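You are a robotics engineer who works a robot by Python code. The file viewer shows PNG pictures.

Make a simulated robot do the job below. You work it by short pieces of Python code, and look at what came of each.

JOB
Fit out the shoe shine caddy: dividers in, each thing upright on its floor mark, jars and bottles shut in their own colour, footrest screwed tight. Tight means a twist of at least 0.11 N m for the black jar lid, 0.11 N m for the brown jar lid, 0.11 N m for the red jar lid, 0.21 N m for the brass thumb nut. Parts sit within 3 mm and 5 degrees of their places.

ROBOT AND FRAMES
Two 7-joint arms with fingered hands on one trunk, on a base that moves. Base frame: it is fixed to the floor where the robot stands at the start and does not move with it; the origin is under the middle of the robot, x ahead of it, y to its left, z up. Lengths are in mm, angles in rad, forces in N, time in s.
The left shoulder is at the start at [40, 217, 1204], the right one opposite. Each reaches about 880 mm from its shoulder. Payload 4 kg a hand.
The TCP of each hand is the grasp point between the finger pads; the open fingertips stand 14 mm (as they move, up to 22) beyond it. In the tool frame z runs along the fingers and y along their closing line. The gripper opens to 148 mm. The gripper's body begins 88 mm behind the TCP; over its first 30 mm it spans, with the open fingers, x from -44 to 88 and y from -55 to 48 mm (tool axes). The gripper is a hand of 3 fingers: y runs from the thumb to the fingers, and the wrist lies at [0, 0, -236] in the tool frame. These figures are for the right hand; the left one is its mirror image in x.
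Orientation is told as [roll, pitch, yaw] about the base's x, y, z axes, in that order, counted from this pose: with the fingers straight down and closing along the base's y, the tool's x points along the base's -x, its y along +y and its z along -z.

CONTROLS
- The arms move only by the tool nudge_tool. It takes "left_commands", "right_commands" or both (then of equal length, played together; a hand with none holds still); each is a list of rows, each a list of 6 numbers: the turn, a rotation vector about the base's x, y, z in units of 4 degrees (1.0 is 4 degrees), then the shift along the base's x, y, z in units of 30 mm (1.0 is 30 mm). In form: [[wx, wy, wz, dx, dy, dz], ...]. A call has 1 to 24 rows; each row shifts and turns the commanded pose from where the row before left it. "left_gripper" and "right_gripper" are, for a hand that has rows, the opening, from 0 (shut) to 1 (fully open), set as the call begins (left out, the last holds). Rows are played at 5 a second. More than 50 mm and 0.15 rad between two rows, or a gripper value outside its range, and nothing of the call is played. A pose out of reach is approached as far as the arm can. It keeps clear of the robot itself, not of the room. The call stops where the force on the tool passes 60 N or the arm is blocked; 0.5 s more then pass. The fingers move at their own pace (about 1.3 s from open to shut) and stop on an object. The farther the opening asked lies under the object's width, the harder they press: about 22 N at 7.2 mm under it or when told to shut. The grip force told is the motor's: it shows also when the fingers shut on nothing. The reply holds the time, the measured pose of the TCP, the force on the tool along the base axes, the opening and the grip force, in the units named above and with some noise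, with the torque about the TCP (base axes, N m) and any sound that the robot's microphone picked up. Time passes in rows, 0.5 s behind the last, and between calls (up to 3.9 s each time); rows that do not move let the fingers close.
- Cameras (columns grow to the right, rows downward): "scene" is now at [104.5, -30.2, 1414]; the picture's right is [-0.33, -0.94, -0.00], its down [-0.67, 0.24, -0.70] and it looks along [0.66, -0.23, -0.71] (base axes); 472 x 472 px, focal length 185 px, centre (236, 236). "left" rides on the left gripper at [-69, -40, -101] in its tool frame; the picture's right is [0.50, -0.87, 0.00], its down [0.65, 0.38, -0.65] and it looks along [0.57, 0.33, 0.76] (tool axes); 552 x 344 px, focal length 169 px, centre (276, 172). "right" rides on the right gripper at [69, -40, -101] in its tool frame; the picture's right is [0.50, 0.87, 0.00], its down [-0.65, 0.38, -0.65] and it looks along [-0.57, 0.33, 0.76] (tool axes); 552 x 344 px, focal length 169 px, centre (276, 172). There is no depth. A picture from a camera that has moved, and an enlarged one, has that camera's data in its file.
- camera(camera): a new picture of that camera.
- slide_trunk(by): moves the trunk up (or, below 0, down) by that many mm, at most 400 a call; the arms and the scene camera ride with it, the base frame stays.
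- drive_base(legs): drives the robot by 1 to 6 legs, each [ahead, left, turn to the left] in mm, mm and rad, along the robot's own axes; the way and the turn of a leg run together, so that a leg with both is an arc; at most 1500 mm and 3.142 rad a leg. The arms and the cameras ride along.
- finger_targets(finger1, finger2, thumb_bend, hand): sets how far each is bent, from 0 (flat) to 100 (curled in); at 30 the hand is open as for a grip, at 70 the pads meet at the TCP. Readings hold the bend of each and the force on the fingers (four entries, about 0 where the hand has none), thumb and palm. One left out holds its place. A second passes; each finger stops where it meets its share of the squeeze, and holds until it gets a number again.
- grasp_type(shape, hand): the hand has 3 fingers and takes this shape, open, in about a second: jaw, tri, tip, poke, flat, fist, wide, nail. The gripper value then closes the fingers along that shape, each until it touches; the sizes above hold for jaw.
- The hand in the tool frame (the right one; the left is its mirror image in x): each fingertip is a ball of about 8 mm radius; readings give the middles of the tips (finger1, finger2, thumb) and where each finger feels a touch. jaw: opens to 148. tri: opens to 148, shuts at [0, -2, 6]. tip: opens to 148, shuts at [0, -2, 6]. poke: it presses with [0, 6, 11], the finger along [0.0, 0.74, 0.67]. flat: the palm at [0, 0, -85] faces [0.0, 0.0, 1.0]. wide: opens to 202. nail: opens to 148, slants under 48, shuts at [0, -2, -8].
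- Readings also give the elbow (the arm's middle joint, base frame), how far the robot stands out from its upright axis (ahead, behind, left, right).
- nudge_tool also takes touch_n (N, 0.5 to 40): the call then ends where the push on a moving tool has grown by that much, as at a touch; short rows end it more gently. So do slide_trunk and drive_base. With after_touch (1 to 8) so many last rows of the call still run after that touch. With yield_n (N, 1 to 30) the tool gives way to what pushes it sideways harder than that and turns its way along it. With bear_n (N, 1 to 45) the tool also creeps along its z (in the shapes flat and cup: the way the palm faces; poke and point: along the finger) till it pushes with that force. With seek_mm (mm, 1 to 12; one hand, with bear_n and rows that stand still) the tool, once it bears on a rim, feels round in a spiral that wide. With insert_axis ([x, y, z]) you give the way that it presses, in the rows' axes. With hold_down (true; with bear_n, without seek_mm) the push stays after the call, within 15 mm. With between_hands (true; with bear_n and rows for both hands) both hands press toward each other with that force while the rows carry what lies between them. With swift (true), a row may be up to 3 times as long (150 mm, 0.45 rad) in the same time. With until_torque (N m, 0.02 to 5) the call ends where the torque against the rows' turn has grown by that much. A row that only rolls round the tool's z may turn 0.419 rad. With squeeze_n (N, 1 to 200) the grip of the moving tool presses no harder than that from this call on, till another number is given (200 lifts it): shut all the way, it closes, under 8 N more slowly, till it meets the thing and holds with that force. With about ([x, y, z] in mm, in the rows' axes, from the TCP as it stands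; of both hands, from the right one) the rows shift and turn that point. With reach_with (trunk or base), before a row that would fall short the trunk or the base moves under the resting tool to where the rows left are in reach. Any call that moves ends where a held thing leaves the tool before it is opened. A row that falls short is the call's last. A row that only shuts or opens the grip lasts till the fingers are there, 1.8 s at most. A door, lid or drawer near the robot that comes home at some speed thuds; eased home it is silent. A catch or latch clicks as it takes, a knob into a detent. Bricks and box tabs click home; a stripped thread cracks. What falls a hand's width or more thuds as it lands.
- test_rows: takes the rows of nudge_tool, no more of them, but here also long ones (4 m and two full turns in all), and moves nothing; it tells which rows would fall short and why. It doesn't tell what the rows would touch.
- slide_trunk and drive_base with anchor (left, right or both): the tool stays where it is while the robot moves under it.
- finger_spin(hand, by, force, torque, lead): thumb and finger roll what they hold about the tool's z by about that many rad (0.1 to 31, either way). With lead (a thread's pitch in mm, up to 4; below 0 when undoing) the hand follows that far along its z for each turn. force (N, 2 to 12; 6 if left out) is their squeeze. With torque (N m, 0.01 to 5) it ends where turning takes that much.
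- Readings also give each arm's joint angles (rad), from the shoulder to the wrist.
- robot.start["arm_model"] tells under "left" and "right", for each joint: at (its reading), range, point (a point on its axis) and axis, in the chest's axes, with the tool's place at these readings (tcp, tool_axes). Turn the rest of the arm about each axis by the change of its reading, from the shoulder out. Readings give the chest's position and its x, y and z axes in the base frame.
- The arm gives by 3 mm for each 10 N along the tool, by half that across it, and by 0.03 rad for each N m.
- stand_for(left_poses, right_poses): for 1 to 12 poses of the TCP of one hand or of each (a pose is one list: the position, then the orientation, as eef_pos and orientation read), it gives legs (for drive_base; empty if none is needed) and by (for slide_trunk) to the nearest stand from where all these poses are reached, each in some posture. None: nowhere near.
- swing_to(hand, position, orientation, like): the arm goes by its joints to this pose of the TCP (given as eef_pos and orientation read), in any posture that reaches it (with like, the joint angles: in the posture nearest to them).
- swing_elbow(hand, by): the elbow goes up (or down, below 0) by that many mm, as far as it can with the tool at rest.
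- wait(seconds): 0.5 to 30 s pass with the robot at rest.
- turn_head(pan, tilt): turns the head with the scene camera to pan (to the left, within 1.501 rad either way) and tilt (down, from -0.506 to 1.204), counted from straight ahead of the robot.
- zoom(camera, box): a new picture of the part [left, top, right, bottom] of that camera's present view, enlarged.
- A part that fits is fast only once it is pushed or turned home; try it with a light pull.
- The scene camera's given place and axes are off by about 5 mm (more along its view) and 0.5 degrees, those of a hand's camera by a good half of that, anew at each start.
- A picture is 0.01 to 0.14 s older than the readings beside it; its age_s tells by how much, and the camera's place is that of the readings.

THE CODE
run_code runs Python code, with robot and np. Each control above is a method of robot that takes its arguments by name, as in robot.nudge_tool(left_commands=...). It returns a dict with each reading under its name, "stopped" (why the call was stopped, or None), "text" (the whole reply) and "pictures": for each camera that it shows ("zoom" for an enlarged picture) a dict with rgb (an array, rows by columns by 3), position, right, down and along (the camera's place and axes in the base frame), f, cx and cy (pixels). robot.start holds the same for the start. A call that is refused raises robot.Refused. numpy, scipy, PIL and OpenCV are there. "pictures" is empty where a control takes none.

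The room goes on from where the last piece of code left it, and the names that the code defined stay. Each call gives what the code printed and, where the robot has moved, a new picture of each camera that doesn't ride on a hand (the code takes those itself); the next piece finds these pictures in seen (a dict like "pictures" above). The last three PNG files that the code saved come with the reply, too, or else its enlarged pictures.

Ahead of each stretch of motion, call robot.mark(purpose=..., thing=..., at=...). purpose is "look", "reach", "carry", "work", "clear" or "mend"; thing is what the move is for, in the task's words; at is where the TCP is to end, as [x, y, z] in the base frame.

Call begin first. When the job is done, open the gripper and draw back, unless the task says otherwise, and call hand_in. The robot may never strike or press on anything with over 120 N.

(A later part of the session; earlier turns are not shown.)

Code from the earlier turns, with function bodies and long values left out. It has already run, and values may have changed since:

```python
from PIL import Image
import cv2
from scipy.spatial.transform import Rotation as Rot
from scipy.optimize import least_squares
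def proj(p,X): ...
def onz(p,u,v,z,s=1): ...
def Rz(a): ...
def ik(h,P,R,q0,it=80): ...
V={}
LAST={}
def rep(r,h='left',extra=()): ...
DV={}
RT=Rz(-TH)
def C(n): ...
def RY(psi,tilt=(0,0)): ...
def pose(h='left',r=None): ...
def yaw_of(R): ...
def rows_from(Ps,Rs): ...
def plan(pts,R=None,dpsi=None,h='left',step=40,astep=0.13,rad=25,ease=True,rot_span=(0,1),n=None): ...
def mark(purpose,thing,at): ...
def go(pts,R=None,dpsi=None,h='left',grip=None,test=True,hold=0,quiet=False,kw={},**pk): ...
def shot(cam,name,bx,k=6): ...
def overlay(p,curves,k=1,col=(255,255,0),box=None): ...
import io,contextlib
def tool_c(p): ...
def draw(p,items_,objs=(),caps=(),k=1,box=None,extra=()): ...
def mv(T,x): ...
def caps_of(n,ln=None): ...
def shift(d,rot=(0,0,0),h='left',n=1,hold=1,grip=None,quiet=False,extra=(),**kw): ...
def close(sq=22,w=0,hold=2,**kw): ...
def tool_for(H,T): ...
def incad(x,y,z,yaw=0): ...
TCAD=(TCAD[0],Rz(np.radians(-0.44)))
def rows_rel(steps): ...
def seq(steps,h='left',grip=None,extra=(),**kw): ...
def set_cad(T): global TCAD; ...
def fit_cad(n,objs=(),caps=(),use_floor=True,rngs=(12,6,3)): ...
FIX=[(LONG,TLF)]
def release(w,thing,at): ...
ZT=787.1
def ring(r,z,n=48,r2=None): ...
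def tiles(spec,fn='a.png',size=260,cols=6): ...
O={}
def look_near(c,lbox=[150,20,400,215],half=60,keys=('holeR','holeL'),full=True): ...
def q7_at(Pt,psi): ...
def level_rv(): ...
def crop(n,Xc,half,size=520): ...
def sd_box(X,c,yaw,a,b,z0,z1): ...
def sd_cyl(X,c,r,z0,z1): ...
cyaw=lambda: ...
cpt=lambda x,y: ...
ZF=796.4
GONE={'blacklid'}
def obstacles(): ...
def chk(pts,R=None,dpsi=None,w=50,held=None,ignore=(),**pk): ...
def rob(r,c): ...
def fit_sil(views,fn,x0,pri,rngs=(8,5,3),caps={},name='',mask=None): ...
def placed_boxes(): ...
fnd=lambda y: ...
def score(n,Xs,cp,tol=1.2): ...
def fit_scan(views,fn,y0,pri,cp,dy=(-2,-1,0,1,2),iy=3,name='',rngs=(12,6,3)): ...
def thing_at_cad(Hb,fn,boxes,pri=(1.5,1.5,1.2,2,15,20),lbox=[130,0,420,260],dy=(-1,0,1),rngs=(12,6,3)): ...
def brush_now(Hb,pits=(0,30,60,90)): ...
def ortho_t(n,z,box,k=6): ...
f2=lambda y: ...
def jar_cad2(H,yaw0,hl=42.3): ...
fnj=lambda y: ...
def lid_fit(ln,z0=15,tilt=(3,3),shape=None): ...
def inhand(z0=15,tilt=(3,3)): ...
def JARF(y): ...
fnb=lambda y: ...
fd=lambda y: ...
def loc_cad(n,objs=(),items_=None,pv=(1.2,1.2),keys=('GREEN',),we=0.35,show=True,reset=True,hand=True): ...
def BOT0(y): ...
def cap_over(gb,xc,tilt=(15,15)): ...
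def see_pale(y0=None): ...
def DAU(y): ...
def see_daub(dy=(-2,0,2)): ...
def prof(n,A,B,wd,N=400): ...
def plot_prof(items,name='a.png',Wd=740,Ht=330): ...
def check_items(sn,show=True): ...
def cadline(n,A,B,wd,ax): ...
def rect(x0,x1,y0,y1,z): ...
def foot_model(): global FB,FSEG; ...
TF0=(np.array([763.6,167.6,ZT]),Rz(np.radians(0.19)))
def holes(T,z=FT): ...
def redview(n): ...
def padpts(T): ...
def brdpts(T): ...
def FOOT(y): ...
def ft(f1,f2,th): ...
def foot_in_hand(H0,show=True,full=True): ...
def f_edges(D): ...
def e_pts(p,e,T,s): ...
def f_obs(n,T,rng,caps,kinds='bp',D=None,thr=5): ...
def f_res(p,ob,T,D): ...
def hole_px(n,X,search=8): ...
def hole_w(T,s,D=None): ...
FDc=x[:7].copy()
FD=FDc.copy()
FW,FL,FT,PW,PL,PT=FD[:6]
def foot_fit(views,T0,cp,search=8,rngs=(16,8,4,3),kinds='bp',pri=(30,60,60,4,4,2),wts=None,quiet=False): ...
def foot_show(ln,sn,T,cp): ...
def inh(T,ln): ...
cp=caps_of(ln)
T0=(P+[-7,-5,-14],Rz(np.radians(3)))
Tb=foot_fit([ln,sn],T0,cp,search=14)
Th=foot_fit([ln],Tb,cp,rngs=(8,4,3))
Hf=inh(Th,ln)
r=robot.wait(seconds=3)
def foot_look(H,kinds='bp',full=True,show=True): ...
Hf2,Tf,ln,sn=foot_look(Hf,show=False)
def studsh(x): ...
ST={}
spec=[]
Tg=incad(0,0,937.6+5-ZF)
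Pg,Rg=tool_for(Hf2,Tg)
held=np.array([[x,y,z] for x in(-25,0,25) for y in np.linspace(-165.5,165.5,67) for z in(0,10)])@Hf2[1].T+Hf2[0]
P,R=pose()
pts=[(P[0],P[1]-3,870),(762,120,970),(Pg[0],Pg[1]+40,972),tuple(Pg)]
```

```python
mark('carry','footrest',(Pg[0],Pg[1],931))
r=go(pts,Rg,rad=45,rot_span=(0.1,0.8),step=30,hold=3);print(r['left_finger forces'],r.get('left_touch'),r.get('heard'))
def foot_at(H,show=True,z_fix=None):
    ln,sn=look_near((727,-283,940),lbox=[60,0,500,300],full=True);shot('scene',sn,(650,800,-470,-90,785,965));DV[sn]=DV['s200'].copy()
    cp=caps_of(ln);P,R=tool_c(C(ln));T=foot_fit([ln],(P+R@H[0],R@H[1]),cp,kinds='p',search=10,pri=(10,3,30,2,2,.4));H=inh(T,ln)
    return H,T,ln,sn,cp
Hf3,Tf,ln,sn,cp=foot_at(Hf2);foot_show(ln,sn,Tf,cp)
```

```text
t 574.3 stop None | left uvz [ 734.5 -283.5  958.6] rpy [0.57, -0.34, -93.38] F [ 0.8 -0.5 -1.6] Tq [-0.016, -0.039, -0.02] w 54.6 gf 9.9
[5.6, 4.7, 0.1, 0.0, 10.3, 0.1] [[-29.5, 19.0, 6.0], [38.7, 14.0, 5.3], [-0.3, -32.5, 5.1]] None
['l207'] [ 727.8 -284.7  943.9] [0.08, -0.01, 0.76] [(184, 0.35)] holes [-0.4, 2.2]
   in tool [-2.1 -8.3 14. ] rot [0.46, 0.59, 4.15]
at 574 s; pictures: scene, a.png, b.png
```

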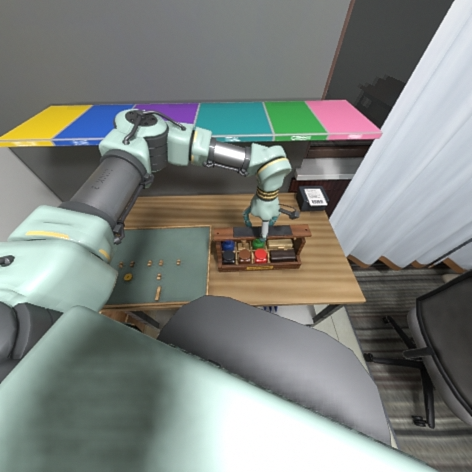

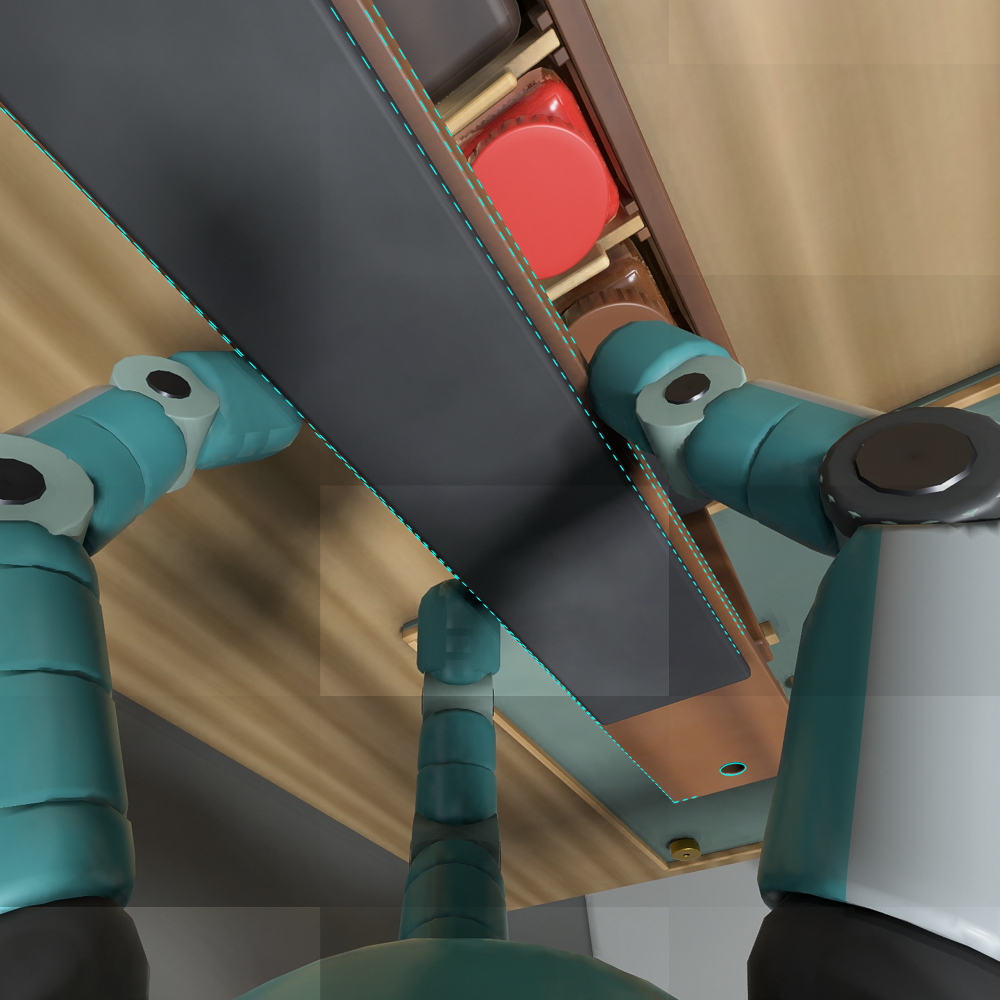

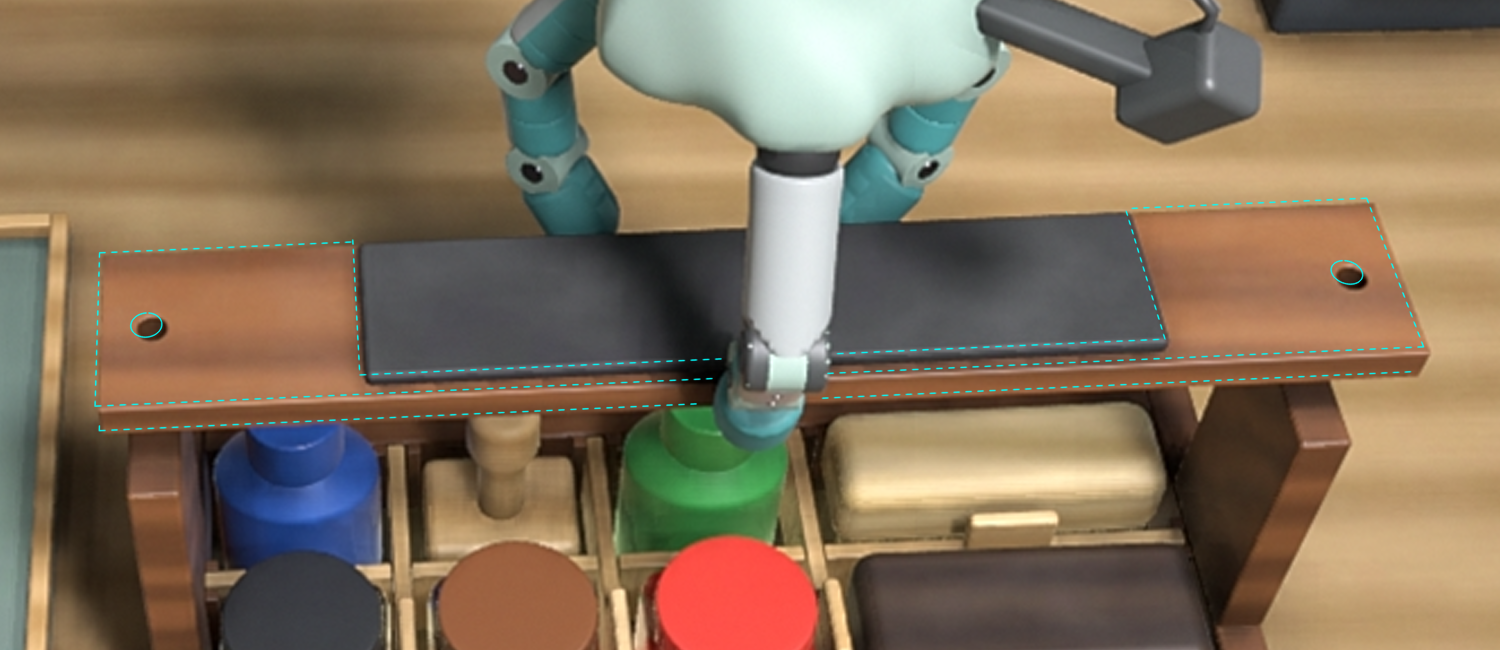

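```python
def holes_vs_studs(sn,T,cp,refit=False):
    p=C(sn);Tc=(TCAD[0].copy(),TCAD[1].copy())
    fit_cad(sn,FIX+placed_boxes()+[(FB,T)],cp,use_floor=False);S={s:cpt(0,s*152.6) for s in(1,-1)}
    if not refit: set_cad(Tc)
    Ts=foot_fit([sn],T,cp,kinds='p',search=6,pri=(.1,.1,30,4,4,.02),rngs=(5,3))
    E={}
    for s in(1,-1):
        X=hole_w(T,s);q=hole_px(sn,X,6);Xs=onz(p,q[0],q[1],X[2]);E[s]=Xs[:2]-S[s]
        print(' hole',s,'blob-stud',E[s],'fit-stud',hole_w(Ts,s)[:2]-S[s],'hand-stud',X[:2]-S[s],'underside z',round(X[2]-FT,1))
    Image.fromarray(np.hstack([overlay(crop(sn,hole_w(T,s),10,500),[ring(3.9,0,49)+[*S[s],hole_w(T,s)[2]],ring(2.9,0,49)+[*S[s],937.6]],col=(0,255,255)) for s in(1,-1)])).save('c.png')
    return E,Ts
# how the blob and the fit read when the board lay at its known place
for n in('s195','s200'):
    print(n,[ (onz(C(n),*hole_px(n,hole_w(TF0,s),4),ZT+FT)-hole_w(TF0,s))[:2] for s in(1,-1)])
E,Ts=holes_vs_studs(sn,Tf,cp)
```

```text
s195 [array([-0.4, -0.4]), array([-0.5, -0.4])]
s200 [array([-0.5, -0.3]), array([-0.6, -0.4])]
caddy [ 726.8 -283.4  796.4] 0.63 0 0.18
['s207'] [ 726.3 -285.9  943.9] [0.08, -0.01, 0.56] [(178, 0.98)] holes [-0.4, -0.7, 0.3, -0.5]
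 hole 1 blob-stud [-0.9 -2.8] fit-stud [-0.3 -2.5] hand-stud [ 0.6 -1.3] underside z 944.2
 hole -1 blob-stud [-1.  -2.2] fit-stud [-0.7 -2.5] hand-stud [ 1.3 -1.3] underside z 943.7
at 574 s; pictures: c.png
```

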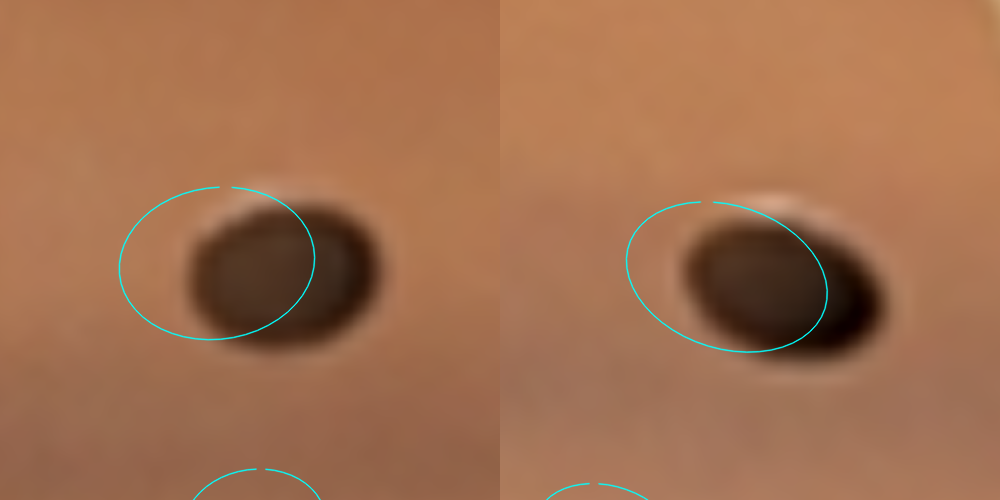

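```python
r=seq([(0.2,1.3,-1.7),(0.2,1.2,-1.7),(0,0,0),(0,0,0)],touch_n=3)
Hf3,Tf,ln,sn,cp=foot_at(Hf3);E,Ts=holes_vs_studs(sn,Tf,cp)
```

```text
t 575.2 stop None | left uvz [ 735.3 -279.   953. ] rpy [0.57, -0.34, -93.38] F [ 0.5  0.6 -0.8] Tq [0.008, -0.018, 0.0] w 54.6 gf 10.1
['l208'] [ 727.3 -281.6  938.8] [-0.03, 0.13, 0.82] [(183, 0.33)] holes [-0.4, 2.3]
   in tool [-2.1 -8.3 14. ] rot [0.46, 0.64, 4.15]
caddy [ 726.8 -283.4  796.4] 0.63 0 0.2
['s208'] [ 728.  -282.2  938.8] [-0.03, 0.13, 0.56] [(180, 0.91)] holes [0.1, -0.8, -0.1, -0.3]
 hole 1 blob-stud [0.9 1.2] fit-stud [1.5 1.2] hand-stud [0.  1.8] underside z 938.7
 hole -1 blob-stud [0.9 1.2] fit-stud [1.1 1.1] hand-stud [1.1 1.8] underside z 938.8
at 575 s; pictures: scene, c.png
```

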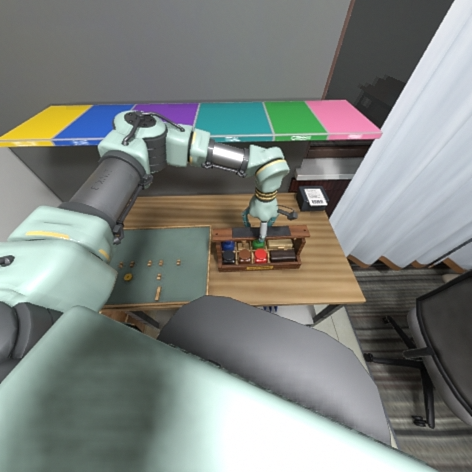

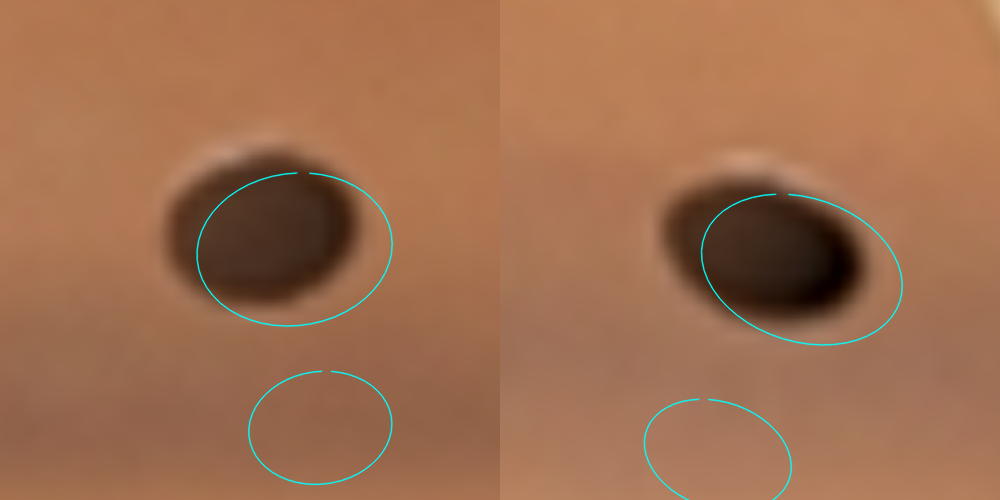

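```python
r=seq([(-0.7,-0.9,0),(0,0,-0.5)]+[(0,0,-1.2)]*6,touch_n=2.5,extra=('left_finger forces',))
Hf3,Tf,ln,sn,cp=foot_at(Hf3);E,Ts=holes_vs_studs(sn,Tf,cp)
```

```text
t 577.3 stop None | left uvz [ 734.9 -280.5  945.8] rpy [0.57, -0.23, -93.5] F [ 0.9 -0.1 -1.7] Tq [0.006, -0.041, -0.03] w 54.6 gf 10.1
    left_finger forces [5.4, 5.0, 0.1, 0.1, 10.4, 0.0]
['l209'] [ 726.1 -282.9  931.6] [0.14, 0.2, 0.59] [(184, 0.33)] holes [-0.4, 2.2]
   in tool [-2.1 -8.3 14. ] rot [0.5, 0.68, 4.07]
caddy [ 726.7 -283.4  796.4] 0.63 0 0.2
['s209'] [ 727.1 -283.1  931.6] [0.14, 0.2, 0.48] [(177, 0.95)] holes [0.1, -0.9, -0.2, -0.3]
 hole 1 blob-stud [0.2 0.3] fit-stud [0.9 0.2] hand-stud [-0.5  0.5] underside z 932.0
 hole -1 blob-stud [-0.2  0.1] fit-stud [0.  0.2] hand-stud [-0.7  0.5] underside z 931.2
at 577 s; pictures: scene, c.png
```

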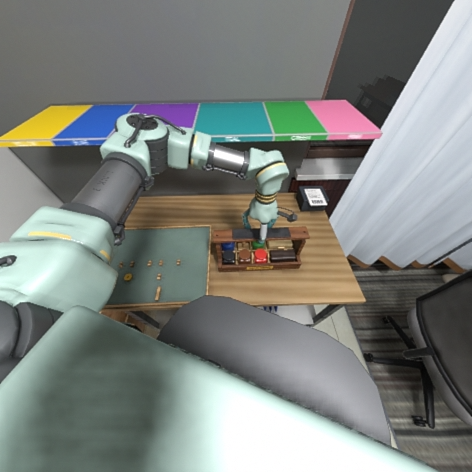

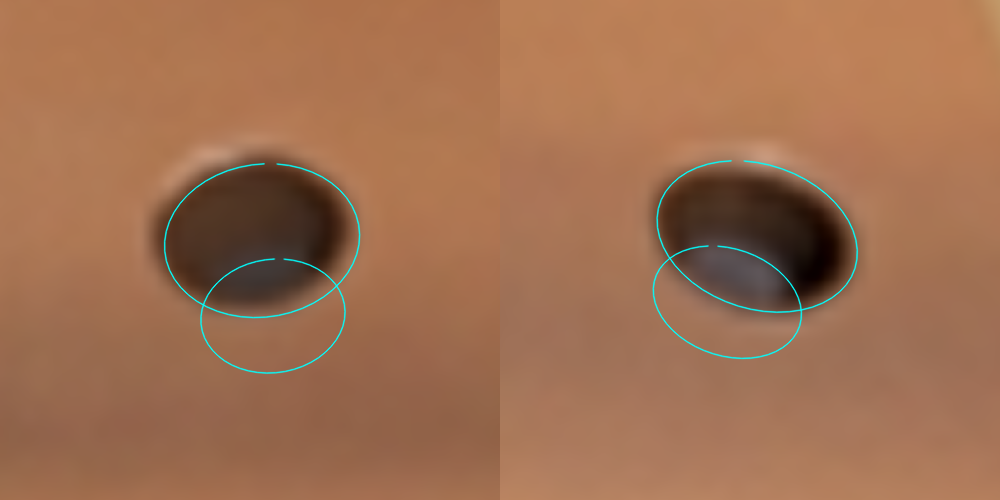

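```python
r=seq([(0,0,-3)]*4+[(0,0,-1.2)]*7,touch_n=5,extra=('left_finger forces',))
Hf3,Tf,ln,sn,cp=foot_at(Hf3);print([hole_w(Tf,s) for s in(1,-1)])
Image.fromarray(np.hstack([crop(sn,hole_w(Tf,s)-[0,0,5],36,740)['rgb'] for s in(1,-1)])).save('c.png')
```

```text
t 580.1 stop stopped in row 11 (left hand): the force on the tool changed by as much as was asked; the commanded pose now lies on the row's line, as far along as the tool got | left uvz [ 733.8 -282.2  929.4] rpy [0.46, -0.23, -93.5] F [-0.2  1.1  0.7] Tq [-0.02, -0.03, -0.01] w 54.3 gf 11.2
    left_finger forces [6.1, 5.0, 0.0, 0.0, 10.8, 0.1]
['l210'] [ 727.4 -282.5  916.3] [-0.13, 0.3, 0.74] [(186, 0.22)] holes []
   in tool [-2.  -8.  13.7] rot [0.32, 0.7, 4.16]
[array([ 725.5, -129.9,  926.6]), array([ 729.4, -435.1,  927.2])]
at 580 s; pictures: scene, c.png
```

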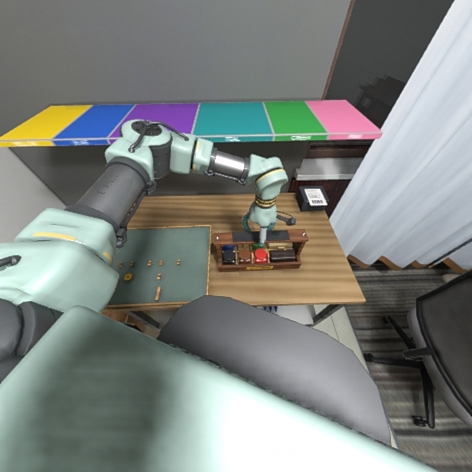

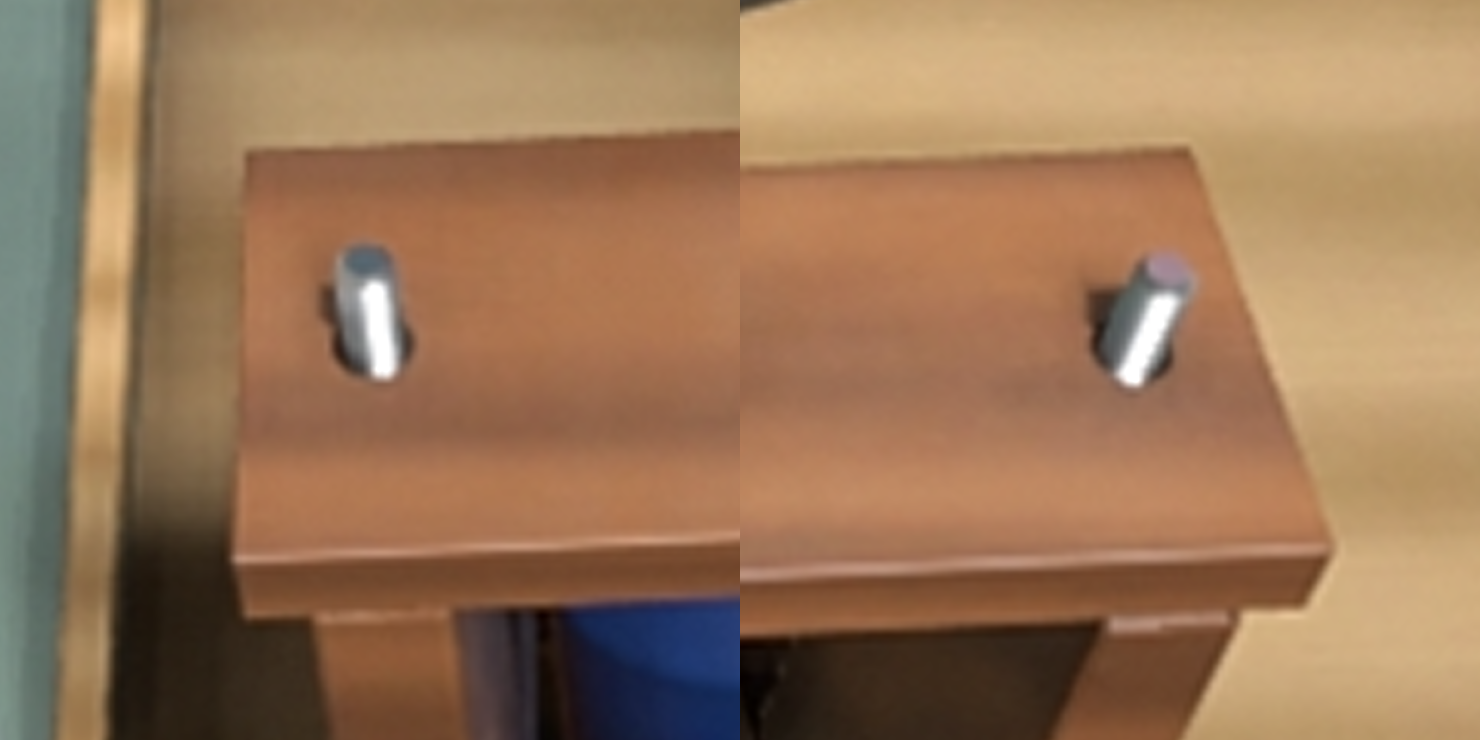

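```python
TFC=incad(0,0,917-ZF)
_obst0=obstacles
def obstacles():
    ob=_obst0()
    ob['rest']=lambda X:np.minimum(sd_box(X,cpt(0,0),cyaw(),50,331,917,927.5),sd_box(X,cpt(0,0),cyaw(),44,200,917,932))
    ob['blocks']=lambda X:np.minimum.reduce([sd_box(X,(710.5,v),0,21,10,780,798) for v in(37.8,108.5,153.8,224.3,269,339.5)]+[sd_box(X,(657,v),0,12,24,780,798) for v in(88,295)])
    for s in NUTON: ob['nutOn%+d'%s]=lambda X,s=s:sd_cyl(X,cpt(0,s*152.6),14,927,940.5)
    return ob
NUTON=set()
release(82,'footrest',(733,-282,965))
# the nut as the earlier hand view and the head view show it
def NUT(x,zb=None):  # u,v,r,z0,z1
    return [np.r_[ring(x[2]-.4,ZT+x[3]),ring(x[2],ZT+x[3]+.5),ring(x[2],ZT+x[4]-.5),ring(x[2]-.4,ZT+x[4])]+[x[0],x[1],0]]
DV['l199']=np.zeros(6)
xn=fit_sil(['l199','s195','s199'],NUT,[652,219.2,13.5,4,12.6],[2,2,1,2,1],rngs=(10,5,3),name='nut1')
xn2=fit_sil(['s195','s199','s205'],NUT,[870.6,328.3,*xn[2:]],[2,2,.1,.1,.1],rngs=(5,3),name='nut2')
tiles([('l199',NUT(xn)),('s195',NUT(xn)),('s195',NUT(xn2)),('l207',NUT(xn2))],size=370,cols=4)
print(q7_at((652,219,803),30),q7_at((725,-131,950),120),q7_at((725,-131,950),200),q7_at((725,-131,942),-130))
```

```text
released: w 81.9 gf 0.2 max finger force 2.2 F [2.4, 0.2, 0.8]
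nut1 [652.3, 219.4, 13.8, 2.4, 12.4] med 0.48 256
nut2 [867.7, 327.6, 13.7, 2.4, 12.4] med 0.29 89
([2.61, 0.3, -2.55, 2.49, -2.84, -0.41, -2.98], np.float64(2.102)) ([2.36, 0.14, -2.55, 2.35, -2.44, 0.13, -2.98], np.float64(1.044)) ([2.05, 0.55, -2.55, 1.99, -1.67, 0.9, -2.98], np.float64(0.049)) ([1.27, 0.61, -1.18, 2.04, -2.84, -2.84, -2.98], np.float64(1.201))
at 582 s; pictures: scene, a.png
```

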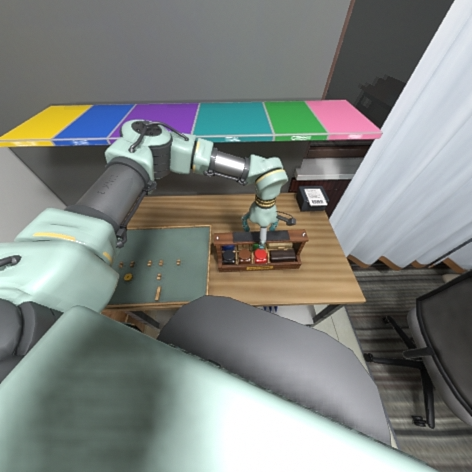

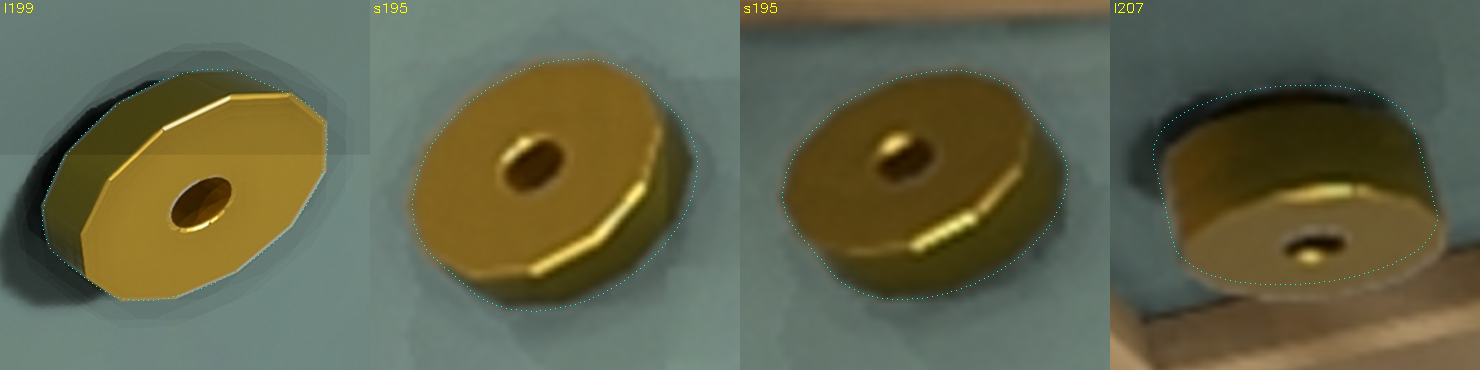

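```python
def q7_d(Pt,dps,q0=None,P0=None,R0=None):
    Cc=np.array(LAST['chest position']);Rc=np.array(LAST['chest axes']).T
    q=np.array(LAST['left_joint angles']) if q0 is None else q0
    if P0 is None: P0,R0=pose()
    for t in np.linspace(0,1,16)[1:]:
        q,e=ik('left',Rc.T@(RT.T@(P0+(np.array(Pt)-P0)*t)-Cc),Rc.T@RT.T@Rz(np.radians(dps*t))@R0,q)
    return np.round(q,2).tolist(),round(e,3)
print(LAST['left_joint angles'],LAST['left_finger forces'],LAST.get('left_touch'))
for Pt,psi in[((652,219,803),30),((725,-131,950),120),((725,-131,950),200),((725,-131,942),-130),((728,-436,950),120),((728,-436,942),-130)]: print(Pt,psi,q7_d(Pt,psi+93.5))
O['nut1']=xn[:2].copy();O['nut2']=xn2[:2].copy()
P,R=pose();N1=xn[:2]
pts=[(P[0]+4.5,P[1],P[2]+0.5),(P[0]+5,P[1]+2,968),(715,-110,975),(665,160,880),(N1[0],N1[1],832)]
Rg=RY(30)
for w_ in(82,):chk(pts,Rg,w=w_,rad=30,rot_span=(0.1,0.95),step=45)
Ps,Rs=plan(pts,Rg,None,'left',rad=30,rot_span=(0.1,0.95),step=45);print(Ps[:4])
```

```text
[1.599, 0.391, -1.892, 1.614, -2.002, 1.487, -2.014] [2.2, 0.0, 0.0, 0.0, 0.0, 0.0] [[-42.3, 18.8, 6.3], None, None]
(652, 219, 803) 30 ([1.13, 1.58, -1.92, 1.92, -2.17, 0.99, -0.44], np.float64(0.0))
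(725, -131, 950) 120 ([1.25, 0.81, -1.35, 1.95, -2.43, 2.01, 1.36], np.float64(0.0))
(725, -131, 950) 200 ([1.06, 0.77, -1.08, 1.96, -2.68, 2.27, 2.56], np.float64(0.0))
(725, -131, 942) -130 ([1.73, 0.77, -2.05, 1.96, -2.01, 1.39, -2.66], np.float64(0.001))
(728, -436, 950) 120 ([1.38, -0.06, -1.41, 0.95, -2.45, 1.94, 1.29], np.float64(0.0))
(728, -436, 942) -130 ([1.58, -0.08, -1.91, 0.98, -1.82, 1.53, -2.86], np.float64(0.0))
clear: [('rest', -4.9, [734, -282, 929]), ('post+1', 21.1, [725, -179, 972]), ('blocks', 27.8, [652, 219, 832]), ('nut1', 34.6, [653, 216, 834]), ('daub', 40.5, [734, -282, 929]), ('greenb', 44.5, [734, -282, 929])] 22 rows
[[ 734.2 -282.3  929.1]
 [ 738.6 -281.9  937.7]
 [ 738.7 -278.1  959.4]
 [ 735.3 -252.8  969. ]]
at 582 s; pictures: none, as the robot has not moved
```

```python
mark('clear','footrest',(738,-282,968))
pos_keep=list(LAST['left_eef_pos']);LAST['left_eef_pos']=list(np.array(pos_keep)+RT.T@[4.5,0,0.5])
Ps,Rs=plan(pts[1:],Rg,None,'left',rad=30,rot_span=(0.1,0.95),step=45);LAST['left_eef_pos']=pos_keep
rows=rows_rel([(4.5,0,0.5)])+rows_from(Ps,Rs);rows+=[[0.]*6]*(len(rows)<24);print(len(rows))
print(robot.test_rows(left_commands=rows)['text'][:60])
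mark('reach','brass thumb nut',(N1[0],N1[1],803))
r=robot.nudge_tool(left_commands=rows);rep(r)
ln,sn=look_near((652,219,800),lbox=[190,30,370,215],full=True);DV[sn]=DV['s200'].copy()
cp=caps_of(ln);P,R=tool_c(C(ln))
xh=fit_sil([ln],NUT,xn,[3,3,.3,1,.3],rngs=(16,8,4),caps={ln:cp},name='nut1');print(P)
tiles([(ln,NUT(xh)),(sn,NUT(xh))],size=600,cols=2)
Image.fromarray(crop(sn,(727,-283,900),200,1400)['rgb'][350:1150]).save('b.png')
```

```text
24
every row is in reach
left fingertips at the last pose, as n
t 587.8 stop None | left uvz [652.1 221.2 832.2] rpy [0.17, -0.23, 29.8] F [0.3 0.4 0.2] Tq [-0.014, -0.017, 0.01] w 81.7 gf 0.0
nut1 [651.6, 218.0, 13.6, 1.6, 12.5] med 0.66 144
[652.6 220.3 832.9]
at 588 s; pictures: scene, a.png, b.png
```

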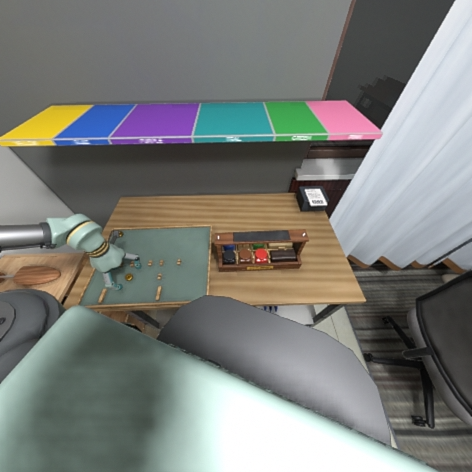

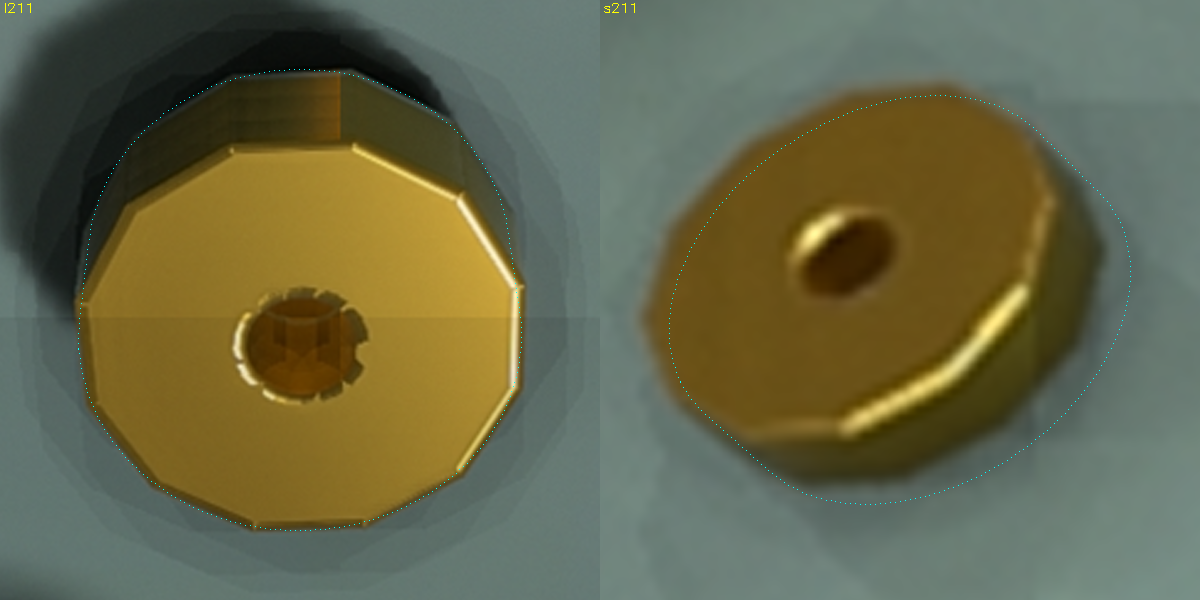

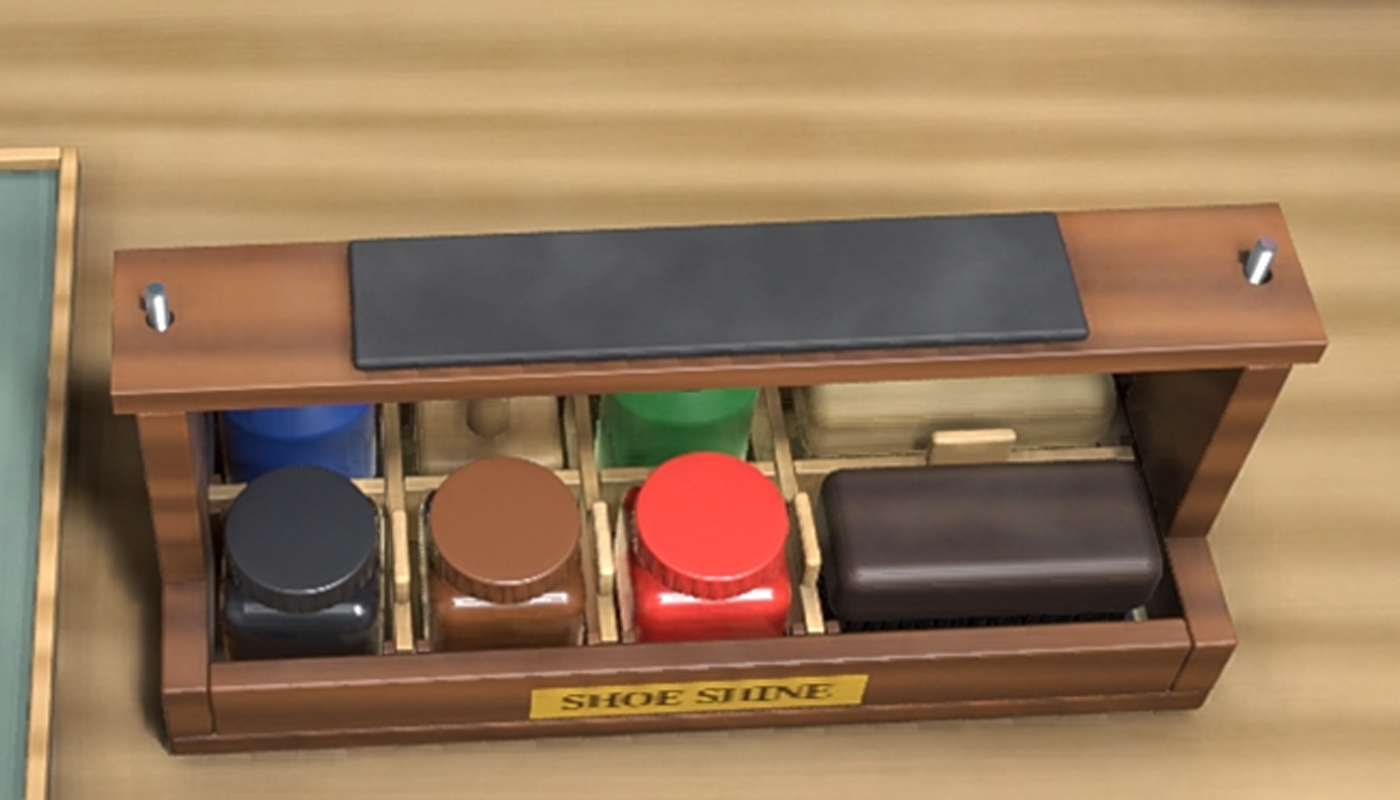

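```python
lv=level_rv();print(lv)
r=seq([(-0.3,-0.7,-3,*(lv/2)),(-0.3,-0.7,-7,*(lv/2)),(-0.2,-0.5,-9),(0,0,-6),(0,0,-2),(0,0,0)],grip=38)
r=seq([(0,0,-1.0)]*7,touch_n=2,extra=('left_fingertips','left_finger forces','left_touch'))
ln,sn=look_near((652,219,800),lbox=[210,70,345,215],full=False);DV[sn]=DV['s200'].copy()
cp=caps_of(ln);P,R=tool_c(C(ln))
xh2=fit_sil([ln],NUT,xh,[3,3,1,1,.05],rngs=(20,8,4),caps={ln:cp},name='nut1');print(P,xh2[:2]-P[:2])
tiles([(ln,NUT(xh2)),(sn,NUT(xh2))],size=700,cols=2)
```

```text
[-0.3  0.1 -0. ]
t 589.5 stop None | left uvz [650.6 219.2 805.3] rpy [-0.23, 0.11, 29.86] F [-0.4  0.3 -0.6] Tq [-0.013, 0.005, -0.01] w 37.7 gf 0.1
t 591.4 stop stopped in row 7 (left hand): the force on the tool changed by as much as was asked; the commanded pose now lies on the row's line, as far along as the tool got | left uvz [652.7 219.4 800.3] rpy [-0.17, 0.11, 29.86] F [-0.1  0.2  2.1] Tq [-0.021, 0.024, 0.04] w 38.4 gf 0.0
    left_fingertips [[-23.1, 13.8, 6.1], [22.9, 13.8, 5.6], [0.1, -26.9, 5.3]]
    left_finger forces [0.1, 1.2, 0.0, 0.0, 0.1, 0.1]
    left_touch [None, [22.1, 13.8, 14.5], None]
nut1 [651.6, 219.0, 13.7, 2.1, 12.5] med 0.82 149
[652.2 219.4 801.1] [-0.7 -0.5]
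at 591 s; pictures: scene, a.png
```

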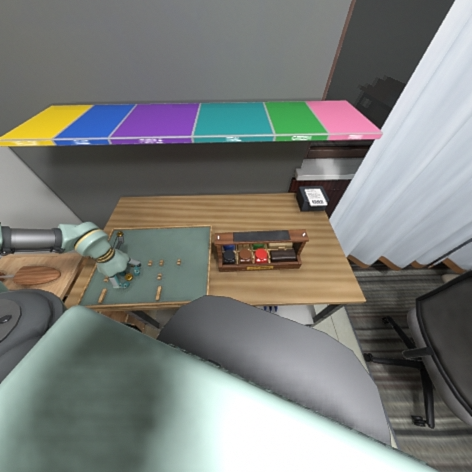

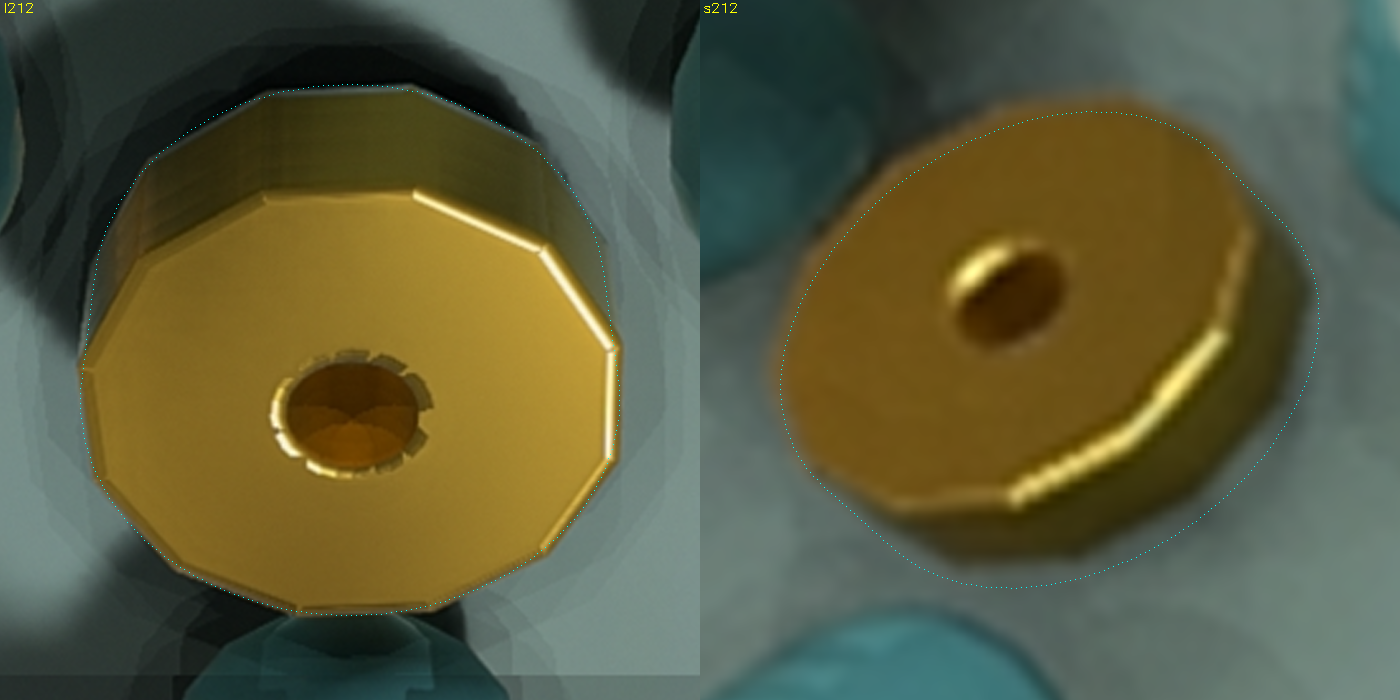

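```python
shift((-0.2,-0.3,1.9),n=1,hold=1)
r=close(20);print(r.get('left_touch'))
mark('carry','brass thumb nut',(725,-131,950))
r=seq([(0,0,3),(0,0,6),(0,0,4),(0,0,0),(0,0,0),(0,0,0)],extra=('left_mean force','left_finger forces','left_touch'))
def NUTS(x,P,R):  # nut in the tool: centre of its base x[:3], tilts x[3:5] (mrad), spin x[5] (deg)
    a=np.radians(np.arange(12)*30+15+x[5]);pg=lambda r,z:np.c_[r*np.cos(a),r*np.sin(a),z+0*a]
    X=np.r_[pg(13.6,-2.3),pg(14.1,-2.8),pg(14.1,-12.0),pg(13.6,-12.5)]
    return [(X@Rot.from_rotvec([x[3]/1000,x[4]/1000,0]).as_matrix().T+x[:3])@R.T+P]
ln,sn=look_near((652,219,815),lbox=[210,70,345,215],full=False);DV[sn]=DV['s200'].copy()
cp=caps_of(ln);P,R=tool_c(C(ln))
xt=fit_sil([ln],lambda x:NUTS(x,P,R),[0,-0.3,15,0,0,0],[1,1,2,30,30,10],rngs=(14,8,4),caps={ln:cp},name='nut in tool');print(P)
tiles([(ln,NUTS(xt,P,R)),(sn,NUTS(xt,P,R))],size=700,cols=2)
```

```text
t 591.9 stop None | left uvz [650.8 219.  803.3] rpy [-0.23, 0.11, 29.86] F [ 0.5 -0.7  0.3] Tq [-0.009, -0.004, -0.02] w 38.4 gf 0.0
t 593.1 stop None | left uvz [650.8 218.9 803.3] rpy [-0.23, 0.11, 29.86] F [-0.7 -0.3  0.3] Tq [-0.034, 0.029, 0.01] w 22.5 gf 17.0
    left_fingertips [[-17.2, 10.1, 5.7], [14.8, 8.0, 4.5], [0.5, -18.1, 5.1]]
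    left_finger forces [14.1, 13.7, 0.0, 0.0, 13.0, 0.1]
    left_bend [64.0, 65.0, 64.0]
[[-11.9, 7.2, 5.6], [10.3, 6.7, 6.2], [-1.9, -12.7, 5.3]]
t 594.4 stop None | left uvz [652.6 217.5 815.4] rpy [-0.23, 0.11, 29.86] F [0.1 0.5 0.5] Tq [0.021, -0.024, 0.03] w 22.2 gf 16.6
    left_mean force [0.16, 0.16, -0.15]
    left_finger forces [16.4, 14.9, 0.1, 0.1, 14.3, 0.0]
    left_touch [[-12.2, 7.1, 6.5], [10.5, 6.7, 6.2], [-2.5, -13.4, 5.2]]
nut in tool [0.3, 1.6, 16.5, -27.0, 2.8, 7.0] med 0.78 72
[652.8 217.4 817.3]
at 594 s; pictures: scene, a.png
```

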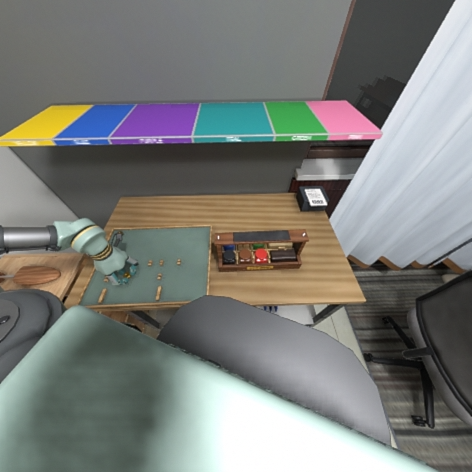

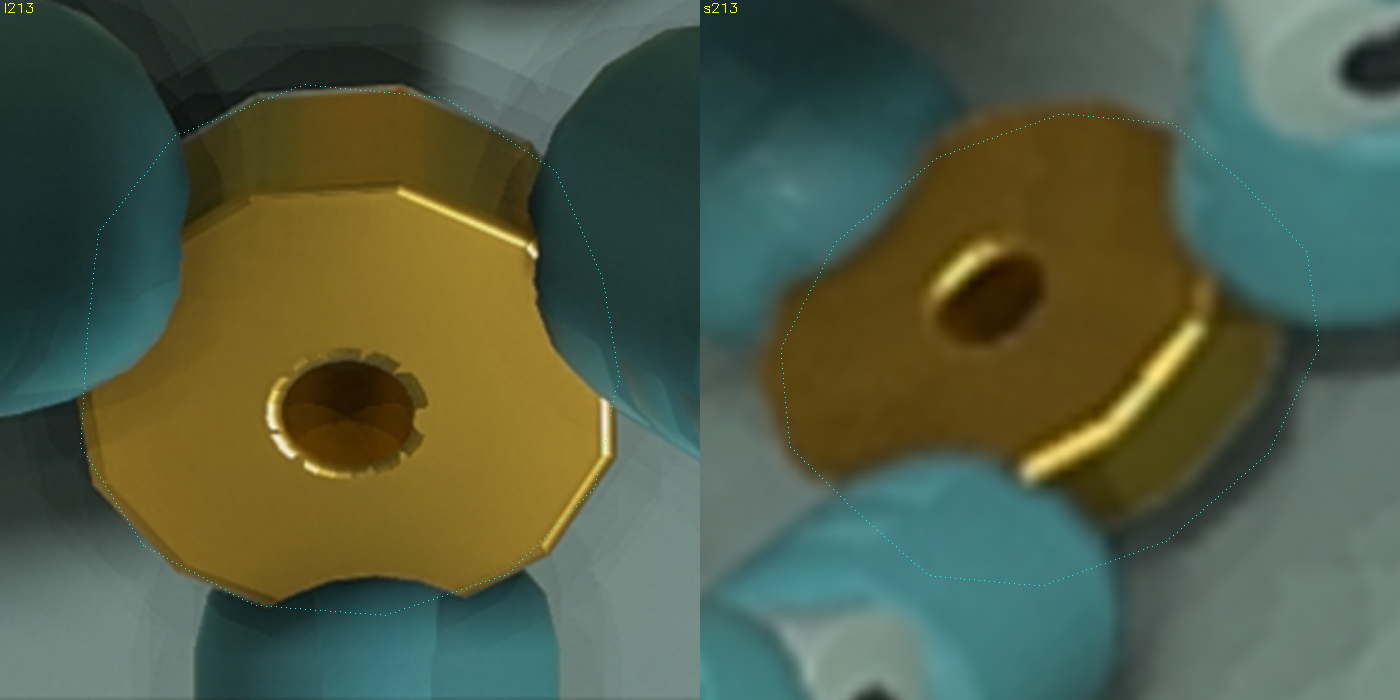

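```python
def goldview(n):
    m=dict(V[n]);im=cv2.GaussianBlur(m['rgb'].astype(np.float32),(0,0),0.8);g=np.clip(100+500*(im[...,0]-im[...,2])/(im.sum(2)+25),0,200).astype(np.uint8)
    m['rgb']=np.dstack([g]*3);V[n+'g']=m;DV[n+'g']=DV.get(n,np.zeros(6)).copy();return n+'g'
ND=[13.9,2.4,12.5]
def NUTS(x,P,R,ND_=None):
    Rr,z0,z1=ND if ND_ is None else ND_
    a=np.radians(np.arange(12)*30+15+x[5]);pg=lambda r,z:np.c_[r*np.cos(a),r*np.sin(a),z+0*a]
    X=np.r_[pg(Rr-.5,-z0),pg(Rr,-z0-.5),pg(Rr,-z1+.5),pg(Rr-.5,-z1)]
    return [(X@Rot.from_rotvec([x[3]/1000,x[4]/1000,0]).as_matrix().T+x[:3])@R.T+P]
def tipcaps(n,r=11.5):
    P,R=tool_c(C(n));T=[P+R@np.array(t) for t in V[n]['state']['left_fingertips']];return [(t,t+R@[0,0,-1],r) for t in T]
P2,R2=tool_c(C('l212'));g2=goldview('l212')
for it in range(2):
    xc_=fit_sil([g2],lambda y:NUTS(np.r_[y[0],y[1],14.3,0,0,y[2]],P2,R2,[y[3],y[4],12.5]),[0,0,-2,13.9,2.4] if it==0 else xc_,[2,2,5,1,2],rngs=(14,8,4),name='at rest')
ND=[xc_[3],xc_[4],12.5]
def nut_fit(ln,x0,pri=(1,1,1.5,30,30,4)):
    g=goldview(ln);P,R=tool_c(C(ln));x=np.array(x0,float)
    for it in range(2):
        with contextlib.redirect_stdout(io.StringIO()) if it==0 else contextlib.nullcontext(): x=fit_sil([g],lambda x:NUTS(x,P,R),np.r_[x0[:5],x[5]],pri,rngs=(14,8,4),caps={g:tipcaps(ln)},name='nut in tool')
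    return x,P,R
xt,P,R=nut_fit(ln,[0,0,15.3,0,0,xc_[2]-1.5])
tiles([('l212',NUTS(np.r_[xc_[:2],14.3,0,0,xc_[2]],P2,R2)),(ln,NUTS(xt,P,R))],size=700,cols=2)
```

```text
at rest [1.1, 0.0, -17.5, 14.0, 3.0] med 0.99 162
at rest [1.2, 0.0, -29.0, 13.9, 2.5] med 0.79 161
nut in tool [-0.8, 0.5, 14.5, 26.3, -2.1, -42.6] med 0.71 52
at 594 s; pictures: a.png
```

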